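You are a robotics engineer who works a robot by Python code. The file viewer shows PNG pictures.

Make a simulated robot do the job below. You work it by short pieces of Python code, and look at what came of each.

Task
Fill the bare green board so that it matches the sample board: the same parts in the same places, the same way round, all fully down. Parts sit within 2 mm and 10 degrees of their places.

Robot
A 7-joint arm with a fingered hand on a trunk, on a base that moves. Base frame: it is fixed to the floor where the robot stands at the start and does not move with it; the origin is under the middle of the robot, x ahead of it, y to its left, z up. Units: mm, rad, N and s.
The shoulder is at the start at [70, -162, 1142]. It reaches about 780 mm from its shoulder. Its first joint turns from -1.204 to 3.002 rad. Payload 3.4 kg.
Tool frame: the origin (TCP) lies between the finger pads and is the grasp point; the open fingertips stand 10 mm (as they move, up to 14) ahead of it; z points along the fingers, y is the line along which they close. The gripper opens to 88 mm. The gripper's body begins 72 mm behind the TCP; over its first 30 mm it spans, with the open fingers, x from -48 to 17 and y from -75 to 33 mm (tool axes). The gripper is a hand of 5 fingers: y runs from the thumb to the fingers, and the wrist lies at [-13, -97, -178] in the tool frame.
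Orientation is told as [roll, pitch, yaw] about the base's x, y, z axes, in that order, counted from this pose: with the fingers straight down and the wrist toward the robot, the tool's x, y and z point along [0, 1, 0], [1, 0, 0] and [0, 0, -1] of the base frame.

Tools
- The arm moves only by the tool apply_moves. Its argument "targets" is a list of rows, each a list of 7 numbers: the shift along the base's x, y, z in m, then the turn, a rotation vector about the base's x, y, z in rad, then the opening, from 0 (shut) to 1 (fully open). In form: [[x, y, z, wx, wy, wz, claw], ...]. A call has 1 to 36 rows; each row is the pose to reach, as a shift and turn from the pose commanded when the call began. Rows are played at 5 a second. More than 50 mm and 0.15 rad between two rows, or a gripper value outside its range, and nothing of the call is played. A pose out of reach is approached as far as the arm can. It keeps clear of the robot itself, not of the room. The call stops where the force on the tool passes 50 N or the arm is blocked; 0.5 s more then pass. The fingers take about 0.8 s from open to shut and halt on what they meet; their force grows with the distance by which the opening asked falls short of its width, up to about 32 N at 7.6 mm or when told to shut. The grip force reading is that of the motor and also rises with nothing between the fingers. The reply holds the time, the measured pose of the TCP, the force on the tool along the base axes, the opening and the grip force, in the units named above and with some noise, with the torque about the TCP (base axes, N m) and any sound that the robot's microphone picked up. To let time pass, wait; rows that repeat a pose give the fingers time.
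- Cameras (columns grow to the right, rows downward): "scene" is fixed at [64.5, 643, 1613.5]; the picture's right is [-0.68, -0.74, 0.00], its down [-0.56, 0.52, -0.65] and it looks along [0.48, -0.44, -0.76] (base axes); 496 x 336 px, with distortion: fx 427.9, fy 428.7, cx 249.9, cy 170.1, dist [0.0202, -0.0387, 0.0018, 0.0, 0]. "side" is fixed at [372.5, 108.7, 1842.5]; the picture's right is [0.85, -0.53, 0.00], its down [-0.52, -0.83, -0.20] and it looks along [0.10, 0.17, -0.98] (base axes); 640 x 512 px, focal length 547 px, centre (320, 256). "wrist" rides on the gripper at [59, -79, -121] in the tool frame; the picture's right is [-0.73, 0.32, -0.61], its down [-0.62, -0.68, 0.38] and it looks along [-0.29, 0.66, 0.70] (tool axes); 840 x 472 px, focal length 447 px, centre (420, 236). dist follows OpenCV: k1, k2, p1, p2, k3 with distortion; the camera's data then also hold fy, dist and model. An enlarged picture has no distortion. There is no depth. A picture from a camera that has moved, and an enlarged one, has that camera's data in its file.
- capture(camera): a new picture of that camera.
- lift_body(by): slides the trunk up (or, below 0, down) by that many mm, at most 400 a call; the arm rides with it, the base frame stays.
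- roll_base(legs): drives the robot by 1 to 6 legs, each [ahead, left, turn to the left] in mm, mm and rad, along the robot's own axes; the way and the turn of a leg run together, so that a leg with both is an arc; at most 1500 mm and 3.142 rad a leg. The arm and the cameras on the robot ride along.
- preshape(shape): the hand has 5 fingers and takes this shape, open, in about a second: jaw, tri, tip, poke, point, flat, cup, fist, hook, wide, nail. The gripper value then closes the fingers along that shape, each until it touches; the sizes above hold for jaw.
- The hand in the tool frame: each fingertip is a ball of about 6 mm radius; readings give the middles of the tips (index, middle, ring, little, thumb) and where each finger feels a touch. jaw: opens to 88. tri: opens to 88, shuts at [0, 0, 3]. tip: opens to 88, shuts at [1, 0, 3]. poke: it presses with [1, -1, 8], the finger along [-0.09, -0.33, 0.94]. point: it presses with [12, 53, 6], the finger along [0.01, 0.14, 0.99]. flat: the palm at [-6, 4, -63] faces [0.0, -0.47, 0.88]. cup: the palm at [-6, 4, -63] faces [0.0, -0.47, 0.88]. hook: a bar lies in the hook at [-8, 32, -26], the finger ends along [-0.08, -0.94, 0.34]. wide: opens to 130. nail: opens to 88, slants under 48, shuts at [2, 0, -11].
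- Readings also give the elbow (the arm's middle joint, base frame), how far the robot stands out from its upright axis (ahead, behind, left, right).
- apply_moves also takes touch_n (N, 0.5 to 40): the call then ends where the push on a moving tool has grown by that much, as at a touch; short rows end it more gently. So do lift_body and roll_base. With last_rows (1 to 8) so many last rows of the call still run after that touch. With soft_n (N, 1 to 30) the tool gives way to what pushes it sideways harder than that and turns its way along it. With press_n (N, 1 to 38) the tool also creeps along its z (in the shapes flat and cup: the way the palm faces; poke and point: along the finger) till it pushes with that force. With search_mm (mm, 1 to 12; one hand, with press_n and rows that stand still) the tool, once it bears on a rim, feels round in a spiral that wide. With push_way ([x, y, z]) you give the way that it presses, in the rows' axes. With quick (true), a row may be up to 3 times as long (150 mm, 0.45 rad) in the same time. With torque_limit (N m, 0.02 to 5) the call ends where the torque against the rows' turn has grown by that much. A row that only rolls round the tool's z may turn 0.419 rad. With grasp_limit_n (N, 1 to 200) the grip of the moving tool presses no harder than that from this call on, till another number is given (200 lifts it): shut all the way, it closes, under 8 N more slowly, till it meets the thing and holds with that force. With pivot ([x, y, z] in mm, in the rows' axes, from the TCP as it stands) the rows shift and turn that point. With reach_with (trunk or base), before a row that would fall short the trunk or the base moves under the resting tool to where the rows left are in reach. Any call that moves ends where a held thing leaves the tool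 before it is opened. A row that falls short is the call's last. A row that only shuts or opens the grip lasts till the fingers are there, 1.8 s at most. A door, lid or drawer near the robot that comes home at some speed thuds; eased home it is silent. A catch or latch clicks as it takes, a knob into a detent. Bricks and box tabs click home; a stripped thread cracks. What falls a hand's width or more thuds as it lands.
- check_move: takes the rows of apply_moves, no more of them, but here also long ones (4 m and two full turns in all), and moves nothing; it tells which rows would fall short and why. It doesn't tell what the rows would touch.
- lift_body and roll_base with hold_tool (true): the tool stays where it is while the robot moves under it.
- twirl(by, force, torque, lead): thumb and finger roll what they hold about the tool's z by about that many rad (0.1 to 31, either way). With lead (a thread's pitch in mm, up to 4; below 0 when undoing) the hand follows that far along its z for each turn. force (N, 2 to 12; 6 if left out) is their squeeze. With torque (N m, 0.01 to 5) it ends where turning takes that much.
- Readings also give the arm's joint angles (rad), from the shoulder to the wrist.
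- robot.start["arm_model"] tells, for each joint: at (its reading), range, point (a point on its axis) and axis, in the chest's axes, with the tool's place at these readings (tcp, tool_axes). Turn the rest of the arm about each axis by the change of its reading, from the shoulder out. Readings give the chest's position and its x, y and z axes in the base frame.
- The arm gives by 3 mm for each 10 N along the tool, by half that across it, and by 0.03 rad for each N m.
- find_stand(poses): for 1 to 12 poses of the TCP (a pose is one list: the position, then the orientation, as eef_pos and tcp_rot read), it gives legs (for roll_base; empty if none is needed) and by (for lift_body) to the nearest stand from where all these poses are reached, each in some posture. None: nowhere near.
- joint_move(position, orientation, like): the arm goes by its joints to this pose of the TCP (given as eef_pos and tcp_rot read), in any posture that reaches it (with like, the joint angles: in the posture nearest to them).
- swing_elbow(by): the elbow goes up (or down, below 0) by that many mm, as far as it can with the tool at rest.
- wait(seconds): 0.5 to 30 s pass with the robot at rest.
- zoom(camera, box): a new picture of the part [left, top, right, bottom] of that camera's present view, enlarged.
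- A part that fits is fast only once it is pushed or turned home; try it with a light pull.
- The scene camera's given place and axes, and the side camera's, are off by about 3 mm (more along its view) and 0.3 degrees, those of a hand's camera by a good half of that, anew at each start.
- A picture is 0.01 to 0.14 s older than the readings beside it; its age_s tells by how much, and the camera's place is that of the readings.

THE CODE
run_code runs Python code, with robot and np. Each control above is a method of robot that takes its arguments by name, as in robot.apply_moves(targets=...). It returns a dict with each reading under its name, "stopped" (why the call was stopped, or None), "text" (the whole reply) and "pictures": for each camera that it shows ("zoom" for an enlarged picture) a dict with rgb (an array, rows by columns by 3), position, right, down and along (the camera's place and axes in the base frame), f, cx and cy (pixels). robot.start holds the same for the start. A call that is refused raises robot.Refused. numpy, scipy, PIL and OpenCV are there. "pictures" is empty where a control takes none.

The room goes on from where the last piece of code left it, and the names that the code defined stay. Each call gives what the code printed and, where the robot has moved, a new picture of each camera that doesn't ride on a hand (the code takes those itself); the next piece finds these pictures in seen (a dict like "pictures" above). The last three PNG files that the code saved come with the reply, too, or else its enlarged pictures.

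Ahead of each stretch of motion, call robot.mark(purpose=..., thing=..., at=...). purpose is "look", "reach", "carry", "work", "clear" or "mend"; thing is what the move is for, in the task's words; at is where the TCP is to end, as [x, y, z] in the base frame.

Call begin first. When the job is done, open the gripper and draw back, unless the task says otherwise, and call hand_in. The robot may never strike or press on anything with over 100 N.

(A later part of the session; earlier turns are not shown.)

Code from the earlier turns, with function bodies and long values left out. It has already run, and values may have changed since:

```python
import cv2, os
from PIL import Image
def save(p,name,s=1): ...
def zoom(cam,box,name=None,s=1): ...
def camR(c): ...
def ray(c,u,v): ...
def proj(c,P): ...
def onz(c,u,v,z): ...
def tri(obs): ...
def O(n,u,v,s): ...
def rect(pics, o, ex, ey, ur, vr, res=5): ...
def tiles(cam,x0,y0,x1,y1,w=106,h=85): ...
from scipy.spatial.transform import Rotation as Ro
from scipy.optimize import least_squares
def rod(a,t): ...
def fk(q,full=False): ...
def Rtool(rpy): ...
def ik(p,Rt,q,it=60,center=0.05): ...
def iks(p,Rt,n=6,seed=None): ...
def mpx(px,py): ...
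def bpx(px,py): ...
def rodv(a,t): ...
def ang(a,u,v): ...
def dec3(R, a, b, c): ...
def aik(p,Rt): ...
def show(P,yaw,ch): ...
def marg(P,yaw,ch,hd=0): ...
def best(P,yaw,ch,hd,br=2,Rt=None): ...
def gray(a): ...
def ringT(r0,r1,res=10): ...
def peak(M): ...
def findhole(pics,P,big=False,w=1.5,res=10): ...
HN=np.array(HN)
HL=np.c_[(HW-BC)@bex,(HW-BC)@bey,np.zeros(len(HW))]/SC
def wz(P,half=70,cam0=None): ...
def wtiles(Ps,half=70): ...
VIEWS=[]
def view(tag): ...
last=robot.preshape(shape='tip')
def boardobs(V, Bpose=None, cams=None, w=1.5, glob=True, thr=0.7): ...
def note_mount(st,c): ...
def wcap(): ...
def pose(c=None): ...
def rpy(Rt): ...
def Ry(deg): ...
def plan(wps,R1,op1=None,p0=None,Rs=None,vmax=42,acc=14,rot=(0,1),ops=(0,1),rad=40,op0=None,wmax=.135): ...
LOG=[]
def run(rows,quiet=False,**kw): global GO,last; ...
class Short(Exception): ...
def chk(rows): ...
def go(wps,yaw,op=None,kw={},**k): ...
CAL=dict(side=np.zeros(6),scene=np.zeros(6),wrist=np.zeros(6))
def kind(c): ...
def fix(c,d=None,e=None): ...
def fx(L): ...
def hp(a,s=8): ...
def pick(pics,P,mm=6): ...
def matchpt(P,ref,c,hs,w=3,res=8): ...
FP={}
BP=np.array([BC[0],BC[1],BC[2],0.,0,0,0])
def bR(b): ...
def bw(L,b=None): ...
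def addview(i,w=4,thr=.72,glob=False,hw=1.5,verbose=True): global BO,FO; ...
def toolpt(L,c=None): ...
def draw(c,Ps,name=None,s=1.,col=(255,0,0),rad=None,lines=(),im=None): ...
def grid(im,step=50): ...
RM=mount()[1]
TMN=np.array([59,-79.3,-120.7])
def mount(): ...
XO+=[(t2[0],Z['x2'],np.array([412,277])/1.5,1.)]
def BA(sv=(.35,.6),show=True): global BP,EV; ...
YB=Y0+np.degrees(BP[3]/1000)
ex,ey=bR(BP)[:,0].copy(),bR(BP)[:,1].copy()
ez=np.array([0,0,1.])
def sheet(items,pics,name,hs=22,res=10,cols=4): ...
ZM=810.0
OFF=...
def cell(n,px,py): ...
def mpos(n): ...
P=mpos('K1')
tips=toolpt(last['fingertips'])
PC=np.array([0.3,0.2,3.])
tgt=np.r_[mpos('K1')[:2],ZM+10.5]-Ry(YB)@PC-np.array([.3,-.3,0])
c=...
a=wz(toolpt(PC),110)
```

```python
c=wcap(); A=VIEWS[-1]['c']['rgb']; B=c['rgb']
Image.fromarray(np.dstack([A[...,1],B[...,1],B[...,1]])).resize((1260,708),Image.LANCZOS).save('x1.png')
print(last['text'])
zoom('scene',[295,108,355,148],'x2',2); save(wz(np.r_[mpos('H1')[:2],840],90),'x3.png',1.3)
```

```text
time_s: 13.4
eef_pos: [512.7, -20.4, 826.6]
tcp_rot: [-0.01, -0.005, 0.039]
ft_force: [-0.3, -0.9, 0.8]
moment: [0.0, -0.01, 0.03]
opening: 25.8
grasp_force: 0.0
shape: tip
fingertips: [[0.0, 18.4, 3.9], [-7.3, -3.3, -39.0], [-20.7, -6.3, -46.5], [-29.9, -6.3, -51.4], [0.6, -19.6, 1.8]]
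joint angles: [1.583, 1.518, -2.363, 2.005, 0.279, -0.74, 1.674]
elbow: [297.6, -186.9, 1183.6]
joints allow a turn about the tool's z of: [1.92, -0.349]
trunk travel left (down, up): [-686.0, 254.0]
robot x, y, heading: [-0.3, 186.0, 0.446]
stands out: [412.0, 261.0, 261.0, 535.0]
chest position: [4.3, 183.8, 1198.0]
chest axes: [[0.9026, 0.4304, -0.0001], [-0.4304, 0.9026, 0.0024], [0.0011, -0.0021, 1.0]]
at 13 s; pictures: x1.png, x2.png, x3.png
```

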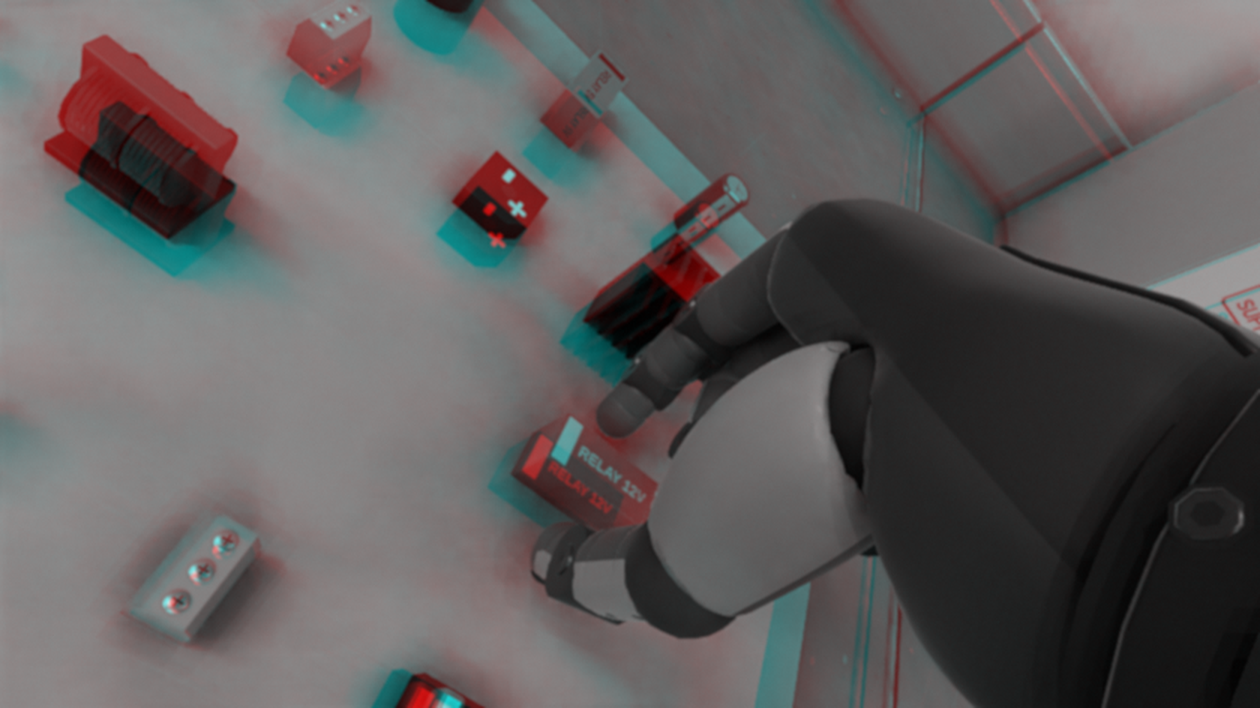

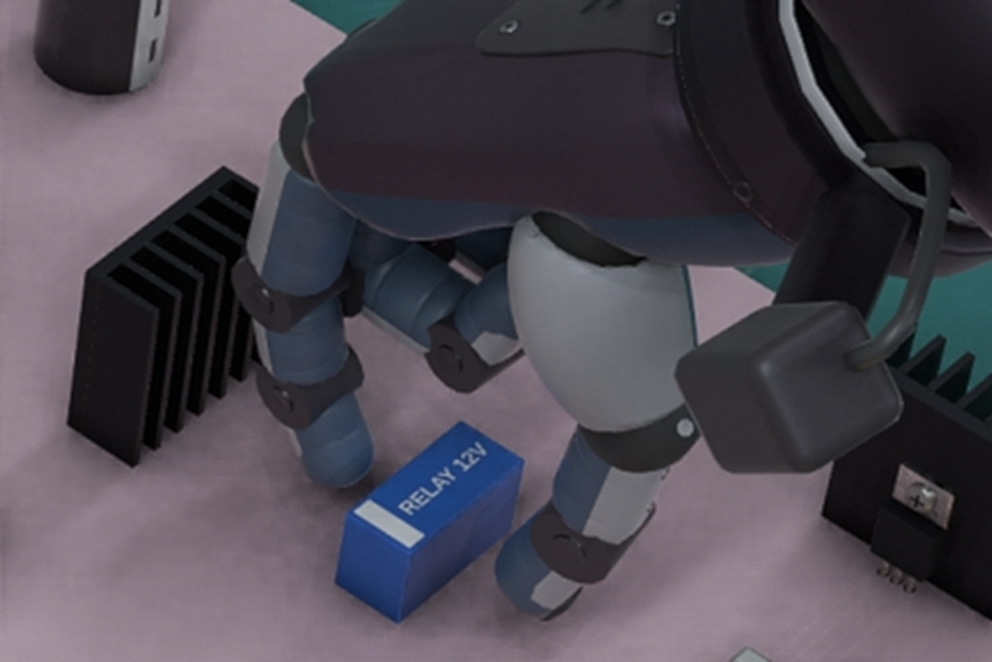

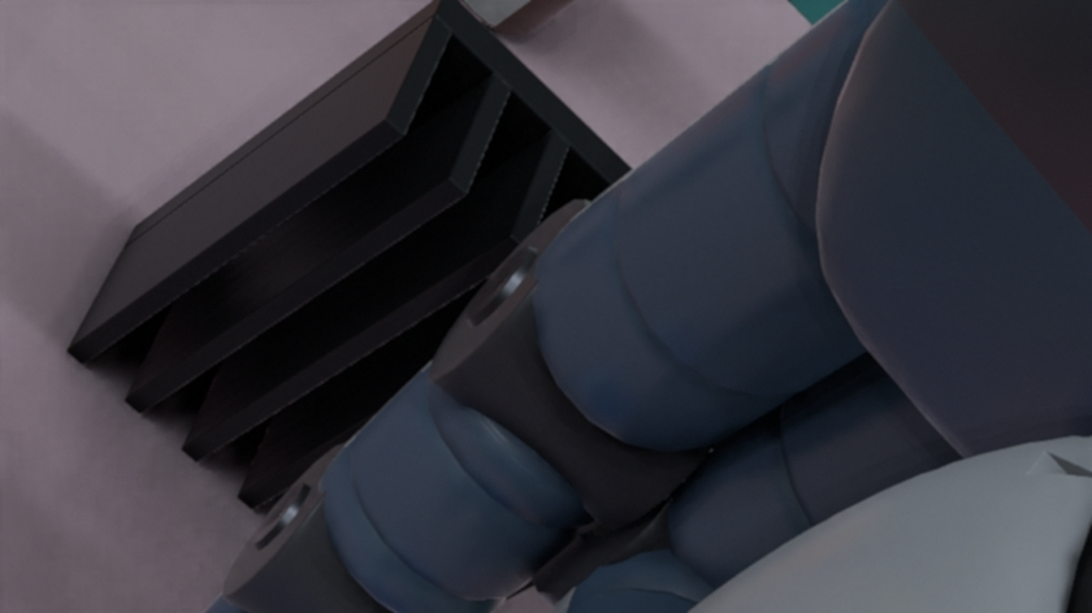

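```python
def pose(c=None):
    c=c or wcap(); Rt=camR(c).T@RM; return c['position']-Rt@TMN,Rt
for st,c in [(V['st'],V['c']) for V in VIEWS]+LOG[-1:]:
    p,Rt=pose(c); print(p,Rt.T@(np.array(st['eef_pos'])-p),(np.array(st['tcp_rot'])-rpy(Rt))*1000)
tips=toolpt(VIEWS[4]['st']['fingertips'],VIEWS[4]['c']); t2=toolpt([[0.4,48.4,2.2]],VIEWS[2]['c'])
XO=[(tips[0],*XO[0][1:]),(tips[4],*XO[1][1:]),(tips[0],*XO[2][1:]),(tips[4],*XO[3][1:]),(t2[0],*XO[4][1:])]
view('K1down'); addview(len(VIEWS)-1); BA()
tips=toolpt(last['fingertips']); a=wz(toolpt(PC),110); im=draw(a,tips[:1],None,1.4,rad=5.5); draw(a,tips[4:],'x1',1.4,rad=7.3,im=im)
print(pose()[0],np.degrees(rpy(pose()[1])),pose()[1].T@(np.r_[mpos('K1')[:2],ZM+10.5]-pose()[0]))
```

```text
[ 226.11  153.3  1133.59] [-0.3   0.79  0.39] [ 0.9  -0.6  -1.64]
[ 140.1   422.07 1132.84] [ 0.61 -0.05 -1.36] [ 0.2  -0.84  0.44]
[ 140.07  422.82 1191.08] [ 0.01 -0.3  -1.02] [-1.2  -0.59 -0.43]
[ 232.5   328.49 1122.57] [-0.12  0.6  -1.13] [0.75 0.08 0.11]
[519.93 149.53 916.03] [ 0.42  1.09 -1.56] [-0.66  1.95  1.51]
[510.8  -19.02 841.43] [ 0.36 -0.79 -0.08] [ 2.44  0.28 -0.72]
[513.8  -20.58 826.03] [ 0.22 -1.09 -0.58] [-0.07 -0.78 -1.87]
K1down BrB[ 3.2 -0.9] BR[ 2.2 -0.3] 
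side [ 0.76 -1.28  2.78  0.22  0.07  2.88] +- [0.89 0.81 0.61 0.77 0.82 0.64]
scene [-0.65 -2.95  2.24  2.07 -1.71 -1.68] +- [0.58 0.49 0.73 0.47 0.58 0.64]
wrist [ 0.91  1.89 -0.03  1.24 -2.98  0.97] +- [0.19 0.22 0.68 0.52 0.51 0.6 ]
board [490.87 410.39 825.08   2.89  -0.2   -0.14  -1.11] +- [0.5  0.34 0.61 0.66 0.27 0.27 0.48]
rms 0.018062168348757523 0.02393469475292771 X [ 0.39  0.29 -0.09 -0.07  0.05  0.5  -0.07  0.72 -0.97 -1.66]
[513.8  -20.58 826.03] [-0.57 -0.24  2.34] [ 0.82 -1.32  5.51]
at 13 s; pictures: x1.png
```

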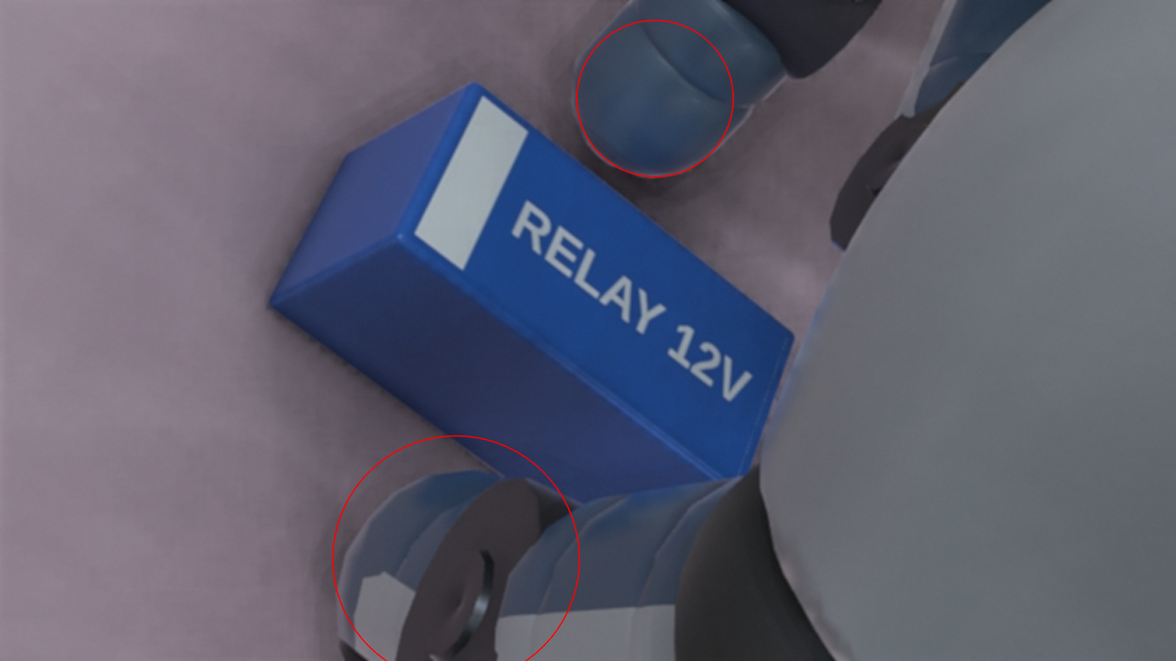

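```python
def zmat(): return np.mean([FP[n][2]-h for n,h in dict(BigA=35,BigB=35,BrA=25,BrB=25,Blue=25,K1=16,K2=16,BR=8).items()])
def mpos(n): P=FP[n]+ex*OFF[n][0]+ey*OFF[n][1]; P[2]=zmat(); return P
print(zmat()); 
for v in EV: print(VIEWS[v]['tag'],EV[v])
def boxl(o,Rp,a,b,z0,z1,cu=0,cv=0):
    C=lambda i,j,z:o+Rp@np.array([cu+i*a/2,cv+j*b/2,z]); L=[]; q=[(-1,-1),(1,-1),(1,1),(-1,1)]
    for k in range(4): L+=[(C(*q[k],z0),C(*q[k-1],z0)),(C(*q[k],z1),C(*q[k-1],z1)),(C(*q[k],z0),C(*q[k],z1))]
    return L
RB=np.c_[ex,ey,ez]
draw(a,[],'x1',1.4,lines=boxl(mpos('K1'),RB,29,12.8,0,16))
b=zoom('wrist',[0,0,500,281]); draw(b,[FP[n] for n in FP],'x2',1.5,lines=boxl(mpos('BR'),RB,19,19,0,8)+boxl(mpos('Ch'),RB,23.7,4.8,0,23.6)+boxl(mpos('H1'),RB,34,14,0,33.6)+boxl(mpos('G1'),RB,10,15.6,0,14))
b=wz(FP['G2']); draw(b,[FP['G2']],'x3',1,lines=boxl(mpos('G2'),RB,10,15.6,0,14))
```

```text
811.4824547314804
start [ 0.24 -0.1   0.74 -0.55 -0.18  0.75]
rolled [-0.44 -0.76 -0.42 -0.7   0.32 -0.79]
tip [ 0.12  0.17 -0.14  0.32 -0.52 -0.77]
mid [-0.    0.13 -0.12  0.69  0.04  0.79]
mid2 [ 0.48 -0.07 -0.28 -0.24 -0.03  0.32]
K1hover [ 0.   -0.12  0.13  0.09  0.01 -0.42]
K1down [-0.86  0.45  0.1   0.24  0.51  0.17]
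at 13 s; pictures: x1.png, x2.png, x3.png
```

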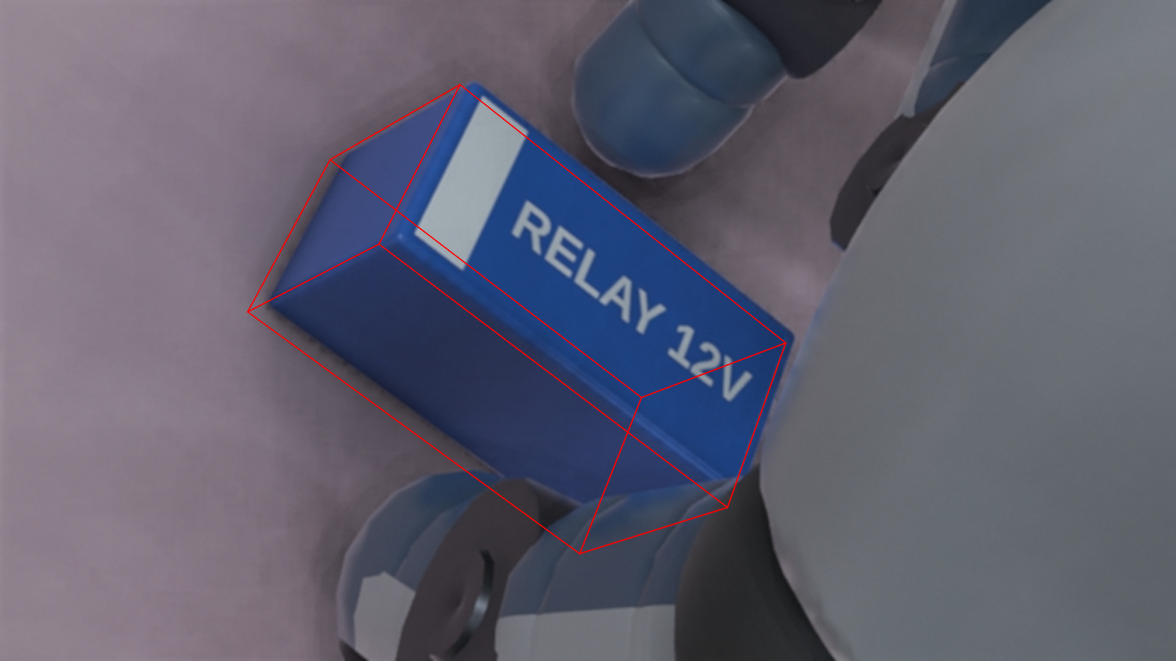

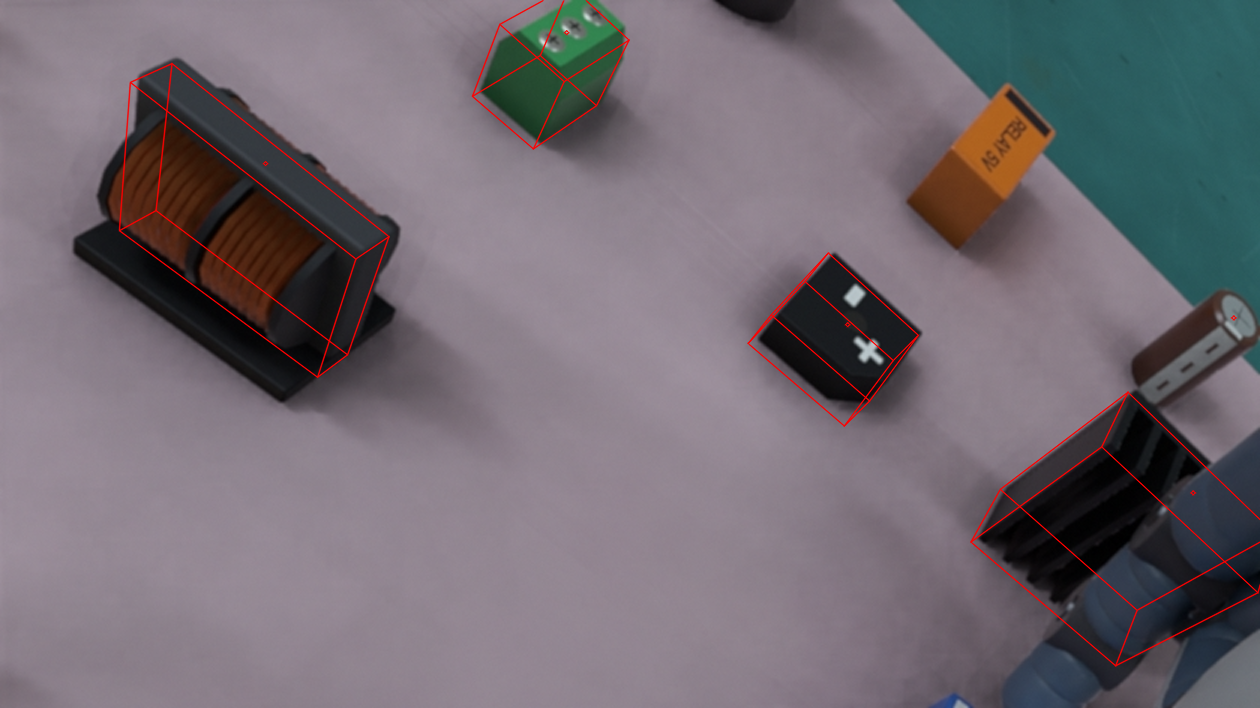

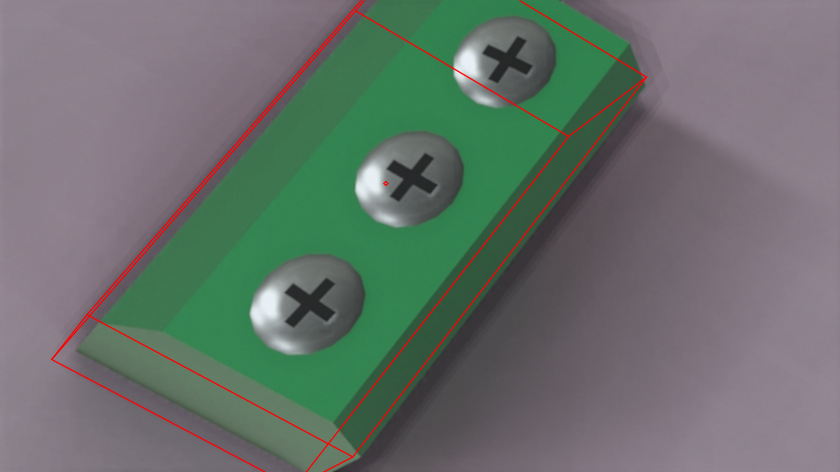

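```python
pre=wz(toolpt(PC),110)
run([[0,0,0,0,0,0,0.]],grasp_limit_n=14); print(last['text'])
post=wz(toolpt(PC),110); save(post,'x1.png',1.4)
zoom('scene',[305,122,347,150],'x2',2)
```

```text
t14.7 1 rows p [514.23 -20.84 826.28] rpy [-0.58 -0.27  2.32] F [0.6, -0.3, 0.2] op 9.3 g 13.5  
time_s: 14.7
eef_pos: [513.0, -20.7, 826.8]
tcp_rot: [-0.01, -0.005, 0.038]
ft_force: [0.6, -0.3, 0.2]
mean force: [0.48, -0.13, -0.13]
moment: [0.0, -0.02, 0.01]
opening: 9.3
grasp_force: 13.5
shape: tip
fingertips: [[0.6, 8.1, 2.9], [-6.8, -3.4, -41.4], [-20.7, -6.0, -46.6], [-30.6, -6.2, -53.0], [0.6, -12.8, 1.5]]
touch: [[0.9, 5.1, 4.7], -, -, -, [0.6, -7.4, 1.8]]
joint angles: [1.583, 1.52, -2.363, 2.005, 0.279, -0.74, 1.674]
elbow: [297.6, -186.9, 1183.6]
joints allow a turn about the tool's z of: [1.92, -0.349]
trunk travel left (down, up): [-686.0, 254.0]
robot x, y, heading: [-0.3, 186.0, 0.446]
stands out: [409.0, 261.0, 261.0, 535.0]
chest position: [4.4, 183.6, 1198.0]
chest axes: [[0.9026, 0.4304, -0.0001], [-0.4304, 0.9026, 0.0025], [0.0012, -0.0022, 1.0]]
at 15 s; pictures: scene, side, x1.png, x2.png
```

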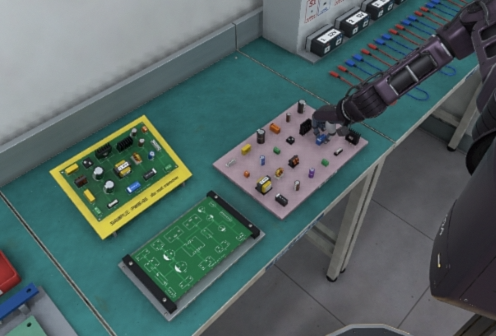

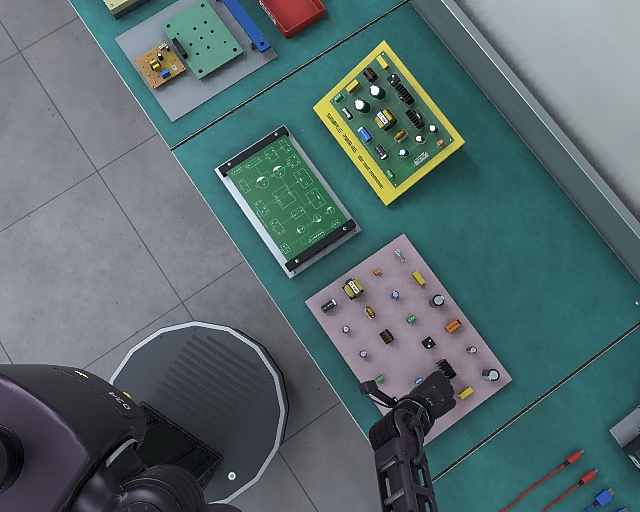

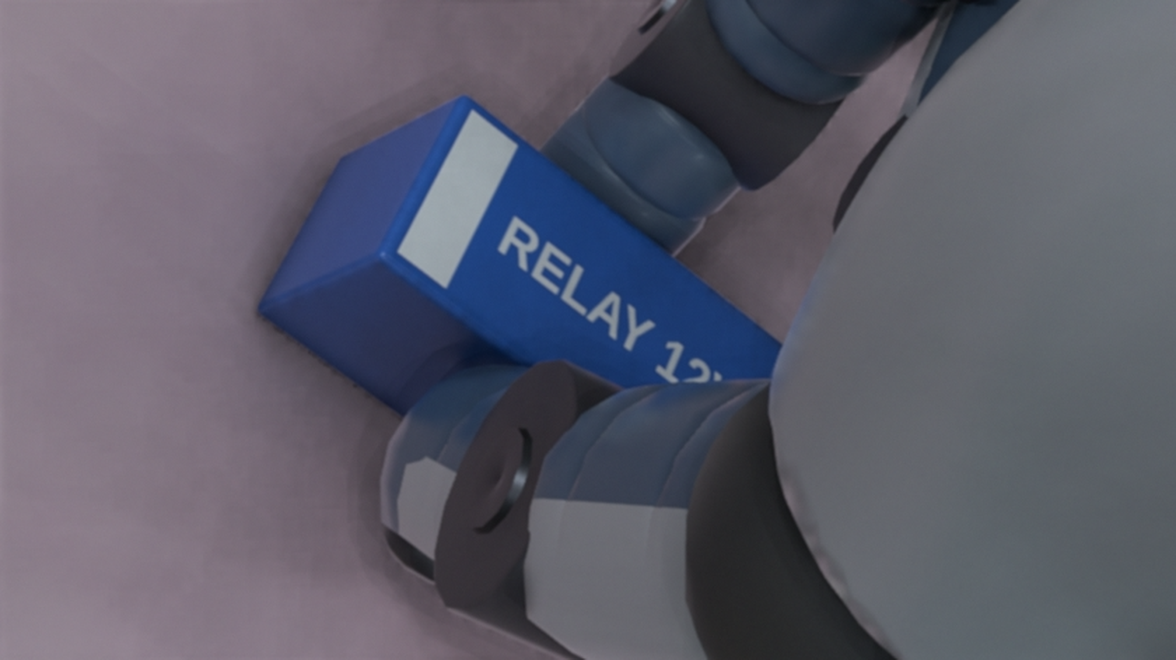

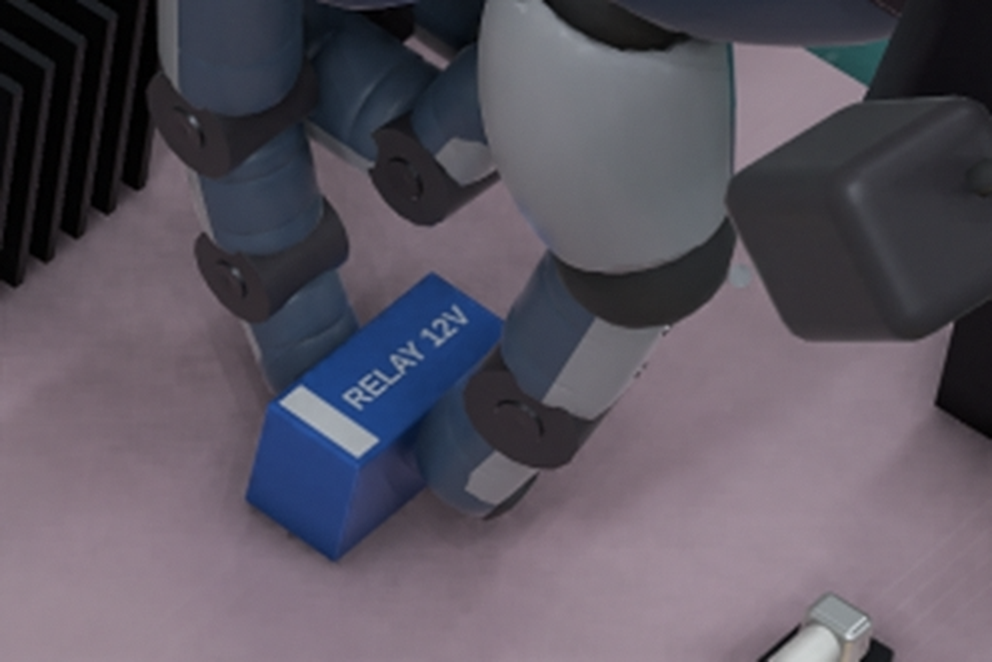

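```python
robot.mark(purpose='carry',thing='blue relay K1',at=[*bw(HL[HN=='K1'].mean(0))[:2],840])
run([[0,0,z/1000,0,0,0,0.] for z in (2,6,14,26,36)]); print(last['text'])
up=wz(toolpt(PC),110); save(up,'x1.png',1.4)
zoom('scene',[305,112,353,148],'x2',2)
```

```text
t16.7 5 rows p [513.5  -21.55 859.47] rpy [-0.66 -0.28  2.35] F [0.0, 0.8, 0.0] op 7.9 g 14.2  
time_s: 16.7
eef_pos: [513.0, -21.2, 860.6]
tcp_rot: [-0.012, -0.005, 0.038]
ft_force: [0.0, 0.8, 0.0]
moment: [0.03, 0.01, -0.03]
opening: 7.9
grasp_force: 14.2
shape: tip
fingertips: [[0.6, 8.1, 2.9], [-7.0, -2.0, -48.6], [-20.6, -3.7, -54.6], [-31.3, -4.5, -59.0], [-0.4, -11.8, 1.8]]
touch: [[0.6, 4.9, 2.9], -, -, -, [-0.4, -8.2, 1.4]]
joint angles: [1.642, 1.614, -2.276, 2.08, 0.442, -0.803, 1.461]
elbow: [274.9, -208.9, 1181.7]
joints allow a turn about the tool's z of: [1.571, -0.349]
trunk travel left (down, up): [-686.0, 254.0]
robot x, y, heading: [-0.3, 186.0, 0.446]
stands out: [409.0, 261.0, 261.0, 537.0]
chest position: [4.2, 183.6, 1198.0]
chest axes: [[0.9026, 0.4304, 0.0001], [-0.4304, 0.9026, 0.0024], [0.001, -0.0022, 1.0]]
at 17 s; pictures: scene, side, x1.png, x2.png
```

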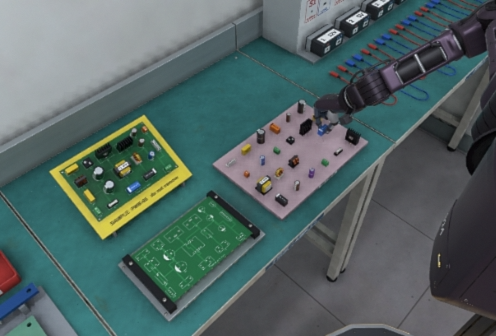

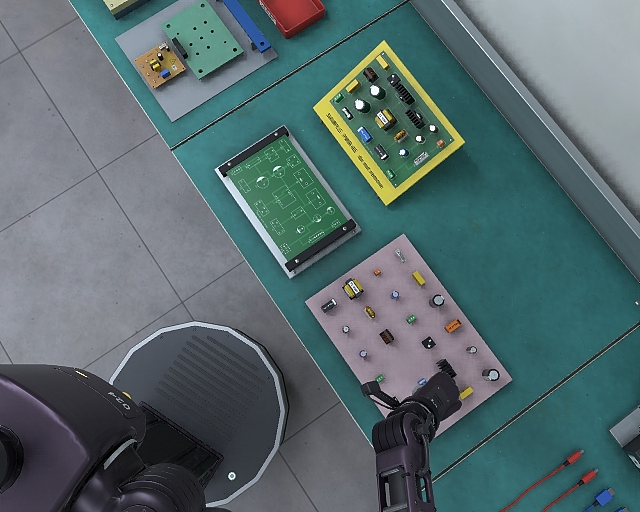

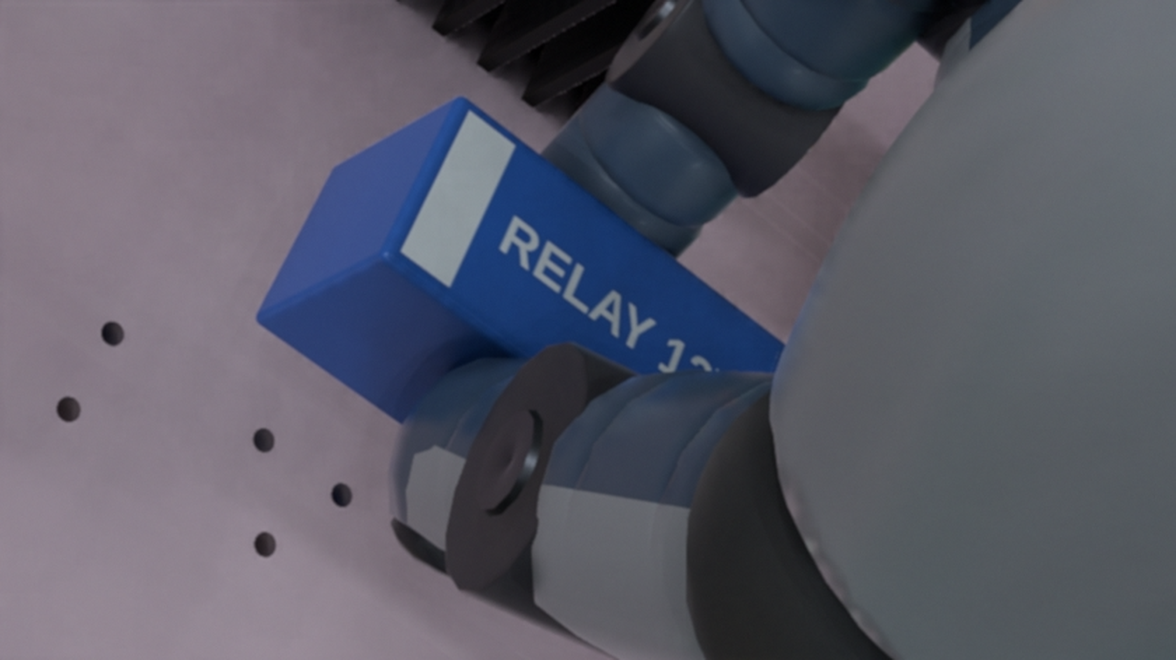

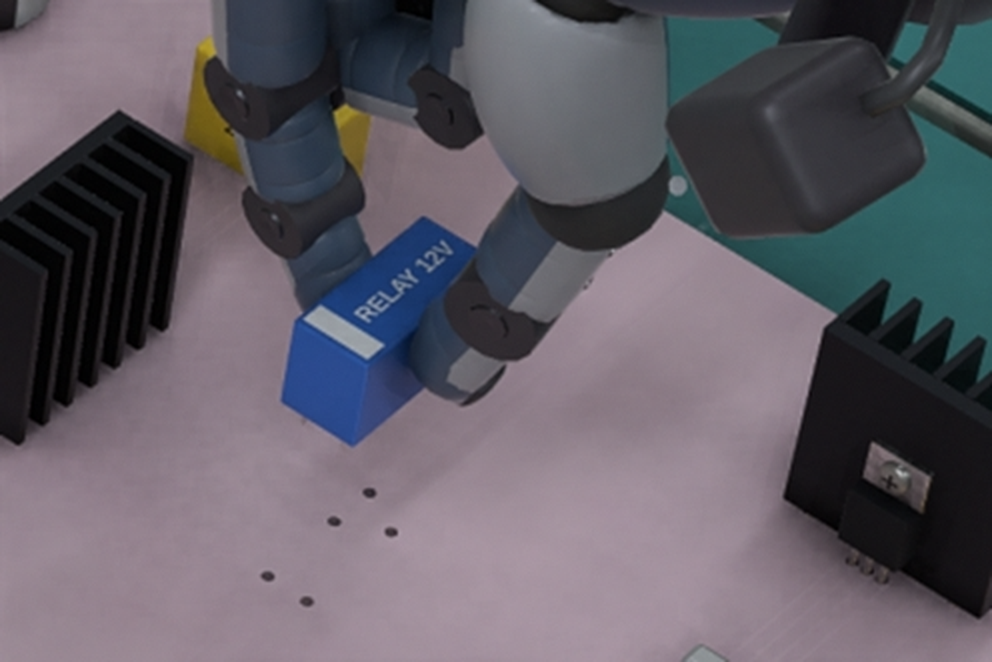

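```python
from scipy.spatial import ConvexHull
from scipy.ndimage import map_coordinates
def tmount():
    d=CAL['wrist']; return TMN+RM.T@d[:3],Ro.from_rotvec(d[3:]/1000).as_matrix()@RM
def tcam(c):
    t,R=tmount(); o=dict(c); o['position']=t; o['right'],o['down'],o['along']=R; o['fixed']=True; return o
def tpose(c,e=None):
    f=fix(c,e=e); t,R=tmount(); Rt=camR(f).T@R; return f['position']-Rt@t,Rt
def prism(poly,z0,z1): return np.array([[*p,z] for z in (z0,z1) for p in poly],float)
def box(a,b,z0,z1,cu=0,cv=0): return prism([(cu+i*a/2,cv+j*b/2) for i,j in((-1,-1),(1,-1),(1,1),(-1,1))],z0,z1)
def circ(r,n=48): t=np.arange(n)*2*np.pi/n; return np.c_[r*np.cos(t),r*np.sin(t)]
def loop(pts,z): return [(np.r_[pts[i-1],z],np.r_[pts[i],z]) for i in range(len(pts))]
def rl(u0,u1,v0,v1,z): return loop([(u0,v0),(u1,v0),(u1,v1),(u0,v1)],z)
class Model:
    def __init__(s,solids,decals=(),occ=()):
        s.eq=[];s.E=[];s.dec=list(decals)
        for k,V in enumerate(list(solids)+list(occ)):
            h=ConvexHull(V); s.eq.append(np.unique(h.equations.round(5),axis=0))
            if k>=len(solids): continue
            for f,(sx,nb) in enumerate(zip(h.simplices,h.neighbors)):
                for j in range(3):
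                    g=nb[j]; n1,n2=h.equations[f,:3],h.equations[g,:3]
                    if g>f and n1@n2<.9999: a,b=np.delete(sx,j); s.E.append((V[a],V[b],n1,n2))
    def hidden(s,P,eye):
        d=eye-P; d/=np.linalg.norm(d,axis=1)[:,None]; out=np.zeros(len(P),bool)
        for eq in s.eq:
            a=P@eq[:,:3].T+eq[:,3]+.06; b=d@eq[:,:3].T; t=-a/np.where(np.abs(b)<1e-9,1e-9,b)
            lo=np.where(b<0,t,-1e9).max(1); hi=np.where(b>=0,t,1e9).min(1); out|=(hi>np.maximum(lo,0))
        return out
    def samples(s,eye,ds=.4):
        P=[];D=[];I=[]
        L=[(a,b) for a,b,n1,n2 in s.E if (lambda f1,f2:(f1!=f2) or (f1 and n1@n2<.92))((eye-a)@n1>0,(eye-a)@n2>0)]+s.dec
        for k,(a,b) in enumerate(L):
            l=np.linalg.norm(b-a); m=.6 if l>3 else 0; n=max(1,int((l-2*m)/ds))
            for t in m+(np.arange(n)+.5)/n*(l-2*m): P.append(a+(b-a)*t/l);D.append((b-a)/l);I.append(k)
        P=np.array(P);D=np.array(D);I=np.array(I); k=~s.hidden(P,eye); return P[k],D[k],I[k]
def handmask(c,P,tips):
    # True where the thumb or the hand hides tool-frame points P
    f=tcam(dict(f=447.1,cx=420,cy=236)); uv=proj(f,P); th=np.array(tips[4]); a=proj(f,th+[0,0,0])+[1,3]; b=np.array([440,0])+[0,1]*(a*.62+.38*np.array([0,392]))
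    t=np.clip(((uv-a)@(b-a))/((b-a)@(b-a)),0,1.6); dist=np.linalg.norm(uv-a-t[:,None]*(b-a),axis=1); m=dist<27+np.minimum(t*3,1)*8
    poly=np.array([(424,480),(424,345),(433,310),(462,268),(505,236),(510,150),(840,100),(840,480)],np.float32)
    m|=np.array([cv2.pointPolygonTest(poly,(float(u),float(v)),False)>0 for u,v in uv]); return m
def fitpart(M,cams,R,t,piv,sig,tips=None,wins=(1.6,.9,.5,.3,.3),name=None,s=1.3,gmin=2.,Sig=None):
    """cams: fixed cameras in one frame; (R,t) prior pose of the part in that frame; sig: 3 mm + 3 deg"""
    x=np.zeros(6); piv=np.array(piv,float); pw=t+R@piv; Wp=np.diag(1/np.r_[sig[:3],np.radians(sig[3:])]) if Sig is None else Sig
    def T(x): R2=Ro.from_rotvec(x[3:]).as_matrix()@R; return R2,pw+x[:3]-R2@piv
    ims=[cv2.GaussianBlur(np.sqrt(c['rgb'].astype(np.float32)+4)*16,(0,0),1.0) for c in cams]
    for w in wins:
        R2,t2=T(x); obs=[]
        for ci,(c,im) in enumerate(zip(cams,ims)):
            P,D,I=M.samples(R2.T@(c['position']-t2)); Pw=P@R2.T+t2; uv=proj(c,Pw); h,wd=im.shape[:2]
            k=(uv[:,0]>8)&(uv[:,0]<wd-8)&(uv[:,1]>8)&(uv[:,1]<h-8)
            if tips is not None and c.get('hand') is not None: k&=~handmask(c,(Pw-c['hand'][0])@c['hand'][1],tips)
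            P,D,I,Pw,uv=P[k],D[k],I[k],Pw[k],uv[k]
            if not len(P): continue
            tg=proj(c,Pw+.1*D@R2.T)-uv; tg/=np.linalg.norm(tg,axis=1)[:,None]; nr=np.c_[-tg[:,1],tg[:,0]]; pm=c['f']/((pw-c['position'])@c['along'])
            n=int(max(w*pm,2.5)*2)+2; off=np.arange(-n,n+1)/2; pr=0
            for a in(-.15,0,.15):
                q=uv[:,None]+off[None,:,None]*nr[:,None]+a*pm*tg[:,None]-.5; pr=pr+np.stack([map_coordinates(im[...,j],[q[...,1],q[...,0]],order=1,mode='nearest') for j in range(3)],-1)/3
            g=np.linalg.norm(pr[:,2:]-pr[:,:-2],axis=-1); o=off[1:-1]; pk=np.zeros_like(g,bool); pk[:,1:-1]=(g[:,1:-1]>=g[:,2:])&(g[:,1:-1]>g[:,:-2])
            sc=np.where(pk&(g>gmin),np.sqrt(np.minimum(g,14))*np.exp(-.5*(o/(max(w*pm,2.5)*.9))**2),0); j=sc.argmax(1); ok=sc.max(1)>0; j=np.clip(j,1,len(o)-2); r=np.arange(len(j))
            a,b,cc=g[r,j-1],g[r,j],g[r,j+1]; d=o[j]+.25*(a-cc)/np.minimum(a-2*b+cc,-1e-6)
            obs.append((c,P[ok],(uv+d[:,None]*nr)[ok],nr[ok],pm,np.minimum(b[ok]/6,1),P,ci))
        def res(x,raw=False):
            R2,t2=T(x); r=np.concatenate([((proj(c,P@R2.T+t2)-m)*nr).sum(1)/pm for c,P,m,nr,pm,wt,_,_ in obs])
            if raw: return r
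            r=r/np.sqrt(1+(r/(.3*w))**2)*np.concatenate([o[5] for o in obs]); return np.r_[r/.3,Wp@x]
        so=least_squares(res,x,method='lm',x_scale=[1,1,1,.05,.05,.05]); x=so.x
    R2,t2=T(x); r=res(x,True); sd=np.sqrt(np.diag(np.linalg.inv(so.jac.T@so.jac)))
    if name:
        outs=[]
        for c,P,m,nr,pm,wt,Pall,ci in obs:
            im=cv2.resize((255*(c['rgb']/255)**.7).astype(np.uint8),None,fx=s,fy=s,interpolation=cv2.INTER_CUBIC)
            for q in proj(c,Pall@R2.T+t2)*s-.5: cv2.circle(im,(int(q[0]*16),int(q[1]*16)),16,(255,40,0),-1,cv2.LINE_AA,4)
            outs.append(im)
        W_=max(o.shape[1] for o in outs); Image.fromarray(np.vstack([np.pad(o,((0,0),(0,W_-o.shape[1]),(0,0))) for o in outs])).save(name+'.png')
    return R2,t2,dict(d=np.r_[x[:3],np.degrees(x[3:])],sd=np.r_[sd[:3],np.degrees(sd[3:])],n=len(r),inl=float(np.mean(np.abs(r)<.12)))
def hcam(c): o=tcam(c); o['hand']=(np.zeros(3),np.eye(3)); return o
def wcam(c,e=None): o=fix(c,e=e); o['hand']=tpose(c,e); return o
MOD={}
MOD['K1']=Model([box(28.8,12.6,0,15.9)],rl(-13.6,-9.75,-5.5,5.5,16))
addview(len(VIEWS)-1,thr=.55); addview(len(VIEWS)-2,thr=.6); BA(sv=(.7,1.),show=True); print(EV[5],EV[6],zmat())
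p,Rt=tpose(pre,EV[6]); R,t=Rt.T@RB,Rt.T@(mpos('K1')-p); print('map',t,np.degrees(Ro.from_matrix(R@(Ry(0).T@Ry(0)@np.array([[-1,0,0],[0,1,0],[0,0,-1.]])).T).as_rotvec()))
tp=LOG[-3][0]['fingertips']
R1,t1,i1=fitpart(MOD['K1'],[hcam(pre)],R,t,[0,0,10],[1,1,1,3,3,3],tp,name='x1'); print(i1)
R2,t2,i2=fitpart(MOD['K1'],[hcam(post)],R1,t1,[0,0,10],[1,1,1,3,3,3],LOG[-2][0]['fingertips'],name='x2'); print(i2)
R3,t3,i3=fitpart(MOD['K1'],[hcam(up)],R2,t2,[0,0,10],[1,1,1,3,3,3],last['fingertips'],name='x3'); print(i3)
```

```text
K1down BrB[ 2.2 -0.7] BR[ 1.6 -0.3] K1[ 1.2 -0.8] 
K1hover BrB[-0.  0.] G1[-0.2 -0.1] BR[-0.1 -0. ] K1[-0.1 -0.1] 
side [ 0.83 -1.2   2.47  0.1   0.27  2.65] +- [0.92 0.83 0.72 0.77 0.85 0.93]
scene [-0.74 -3.06  1.83  2.33 -1.79 -1.85] +- [0.71 0.54 0.81 0.5  0.73 0.82]
wrist [ 1.01  1.9  -0.14  1.4  -2.79  0.66] +- [0.2  0.24 0.71 0.78 0.68 0.83]
board [490.82 410.57 824.99   2.69  -0.06  -0.04  -0.68] +- [0.55 0.39 0.66 0.95 0.29 0.29 0.69]
rms 0.017407363825642105 0.021812603079834212 X [ 0.33  0.25 -0.13 -0.14  0.04  0.38 -0.09  0.59 -0.73 -1.55]
[-0.18 -0.04  0.22  0.24  0.13 -0.69] [-1.14  0.55  0.28  0.23  0.29  0.08] 811.3268658103616
map [ 0.49 -0.88 13.56] [ 0.22  0.57 -0.37]
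{'d': array([-0.09,  0.04,  0.05, -1.12,  0.17, -0.17]), 'sd': array([0.14, 0.27, 0.41, 0.28, 0.29, 0.33]), 'n': 303, 'inl': 0.834983498349835}
{'d': array([ 0.29, -1.13,  0.12, -2.65,  0.07, -0.04]), 'sd': array([0.17, 0.34, 0.5 , 0.43, 0.28, 0.36]), 'n': 265, 'inl': 0.8075471698113208}
{'d': array([ 0.03, -0.29, -0.25,  2.28, -0.3 , -0.51]), 'sd': array([0.17, 0.33, 0.5 , 0.52, 0.28, 0.37]), 'n': 275, 'inl': 0.7818181818181819}
at 17 s; pictures: x1.png, x2.png, x3.png
```

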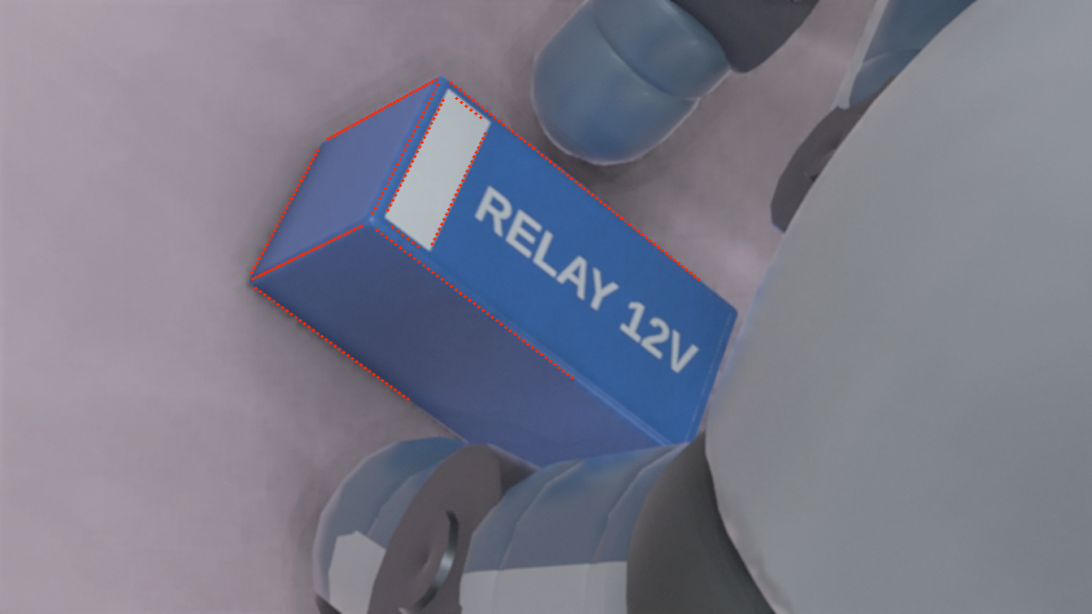

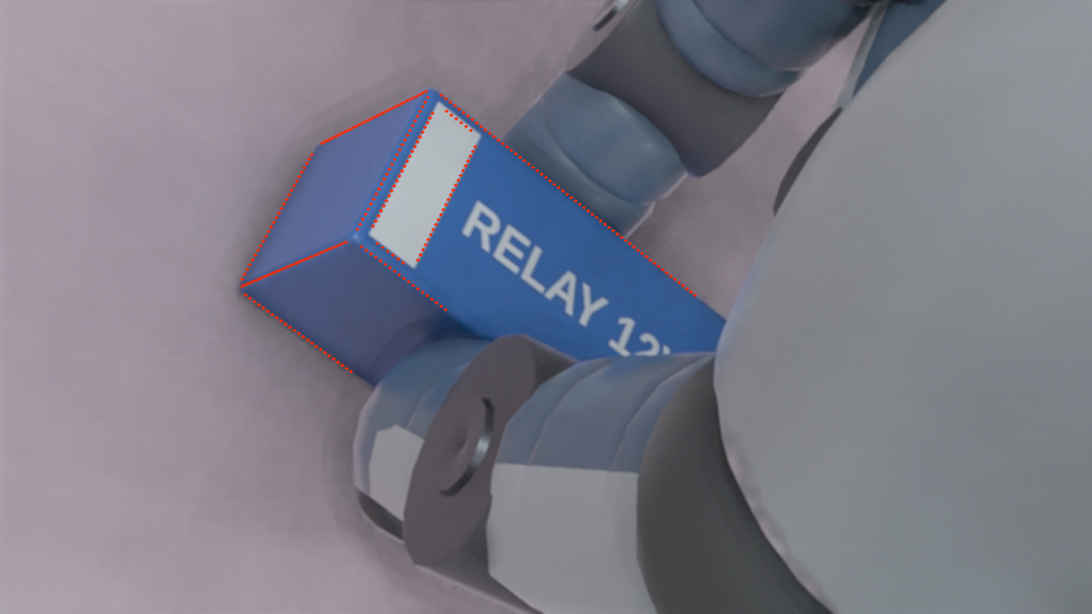

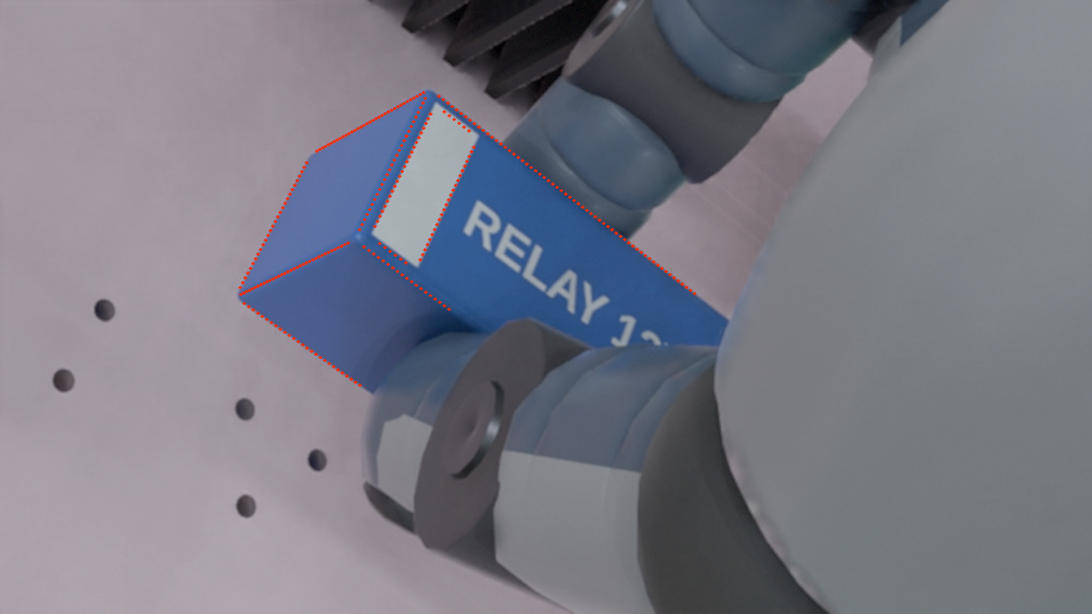

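```python
PINS=dict(CX2=[(-11,0),(11,0)],L1=[(-5,6.5),(5,6.5),(-5,-6.5),(5,-6.5)],CX1=[(0,11),(0,-11)],CN1=[(0,5),(0,0),(0,-5)],BR1=[(-6,6),(6,6),(-6,-6),(6,-6)],C1=[(-5,0),(5,0)],C2=[(-5,0),(5,0)],F1=[(-11,0),(11,0)],
Q1=[(-12.5,-1.5),(12.5,-1.5),(-2.5,-6),(0,-6),(2.5,-6)],T1=[(u,12.5) for u in(-7.5,-2.5,2.5,7.5)]+[(u,-12.5) for u in(-10,-5,0,5,10)],K1=[(-12,3.5),(-12,-3.5),(3,3.5),(11,3.5),(7,-3.5)],D5=[(-12.5,1.5),(12.5,1.5),(-2.5,6),(0,6),(2.5,6)],L2=[(0,7.5),(0,-7.5)],
K2=[(-7,3.5),(-11,-3.5),(-3,-3.5),(12,3.5),(12,-3.5)],C7=[(-2.5,0),(2.5,0)],C8=[(-2.5,0),(2.5,0)],C9=[(0,2.5),(0,-2.5)],CN4=[(-5,0),(0,0),(5,0)],CN2=[(0,2.5),(0,-2.5)],CN3=[(0,v) for v in(12,8,4,0,-4,-8,-12)])
FC={n:np.r_[(HL[HN==n][:,:2]-PINS[n]).mean(0),0] for n in PINS}
print({n:round(float(np.abs(HL[HN==n][:,:2]-PINS[n]-FC[n][:2]).max()),2) for n in PINS})
RB=bR(BP)
def site(n): return bw(FC[n])
def toolfor(n,R,t,h):
    Rt=RB@R.T; return site(n)+[0,0,h]-Rt@t,Rt
def compose(fit,bias): return fit[0]@bias[0],fit[1]+fit[0]@bias[1]
bias=(R1.T@R,R1.T@(t-t1)); Rh,thh=compose((R3,t3),bias)
pt,Rt=toolfor('K1',Rh,thh,10); print(pt,np.degrees(rpy(Rt)))
p0,_=pose()
go([[p0[0],p0[1]+20,890],[pt[0]+10,pt[1]-50,890],pt+[0,0,12],pt],Rt,0,rad=60)
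print(last['text']); c=view('K1b'); save(c,'w1.png'); addview(len(VIEWS)-1,hw=2.5); a=wz(toolpt([0,0,12]),110); save(a,'x1.png',1.4)
```

```text
{'CX2': 0.01, 'L1': 0.02, 'CX1': 0.04, 'CN1': 0.02, 'BR1': 0.03, 'C1': 0.03, 'C2': 0.03, 'F1': 0.02, 'Q1': 0.03, 'T1': 0.05, 'K1': 0.02, 'D5': 0.03, 'L2': 0.02, 'K2': 0.01, 'C7': 0.05, 'C8': 0.04, 'C9': 0.03, 'CN4': 0.01, 'CN2': 0.01, 'CN3': 0.03}
[439.19 420.38 848.41] [-0.35  0.14  1.77]
t20.8 15 rows p [441.04 421.47 848.62] rpy [-0.14  0.1   1.91] F [-0.2, -0.2, -0.7] op 7.8 g 13.7  
time_s: 20.8
eef_pos: [439.5, 422.3, 848.7]
tcp_rot: [-0.001, 0.0, 0.032]
ft_force: [-0.2, -0.2, -0.7]
moment: [-0.01, 0.0, 0.02]
opening: 7.8
grasp_force: 13.7
shape: tip
fingertips: [[0.6, 8.1, 2.9], [-7.0, -2.0, -48.6], [-20.6, -3.7, -54.6], [-31.3, -4.5, -59.0], [-0.4, -11.8, 1.8]]
touch: [[0.8, 5.7, 2.9], -, -, -, [-0.3, -8.3, 2.3]]
joint angles: [1.524, 0.056, -2.217, 1.606, 0.883, -1.29, 2.288]
elbow: [410.2, 208.6, 1186.8]
joints allow a turn about the tool's z of: [1.047, -2.967]
trunk travel left (down, up): [-686.0, 254.0]
robot x, y, heading: [-0.3, 186.0, 0.446]
stands out: [533.0, 261.0, 261.0, 261.0]
chest position: [2.2, 188.4, 1219.4]
chest axes: [[0.9026, 0.4304, -0.001], [-0.4304, 0.9026, 0.0007], [0.0012, -0.0002, 1.0]]
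K1b board 33 [ 1.58 -0.7 ]
at 21 s; pictures: scene, side, w1.png, x1.png
```

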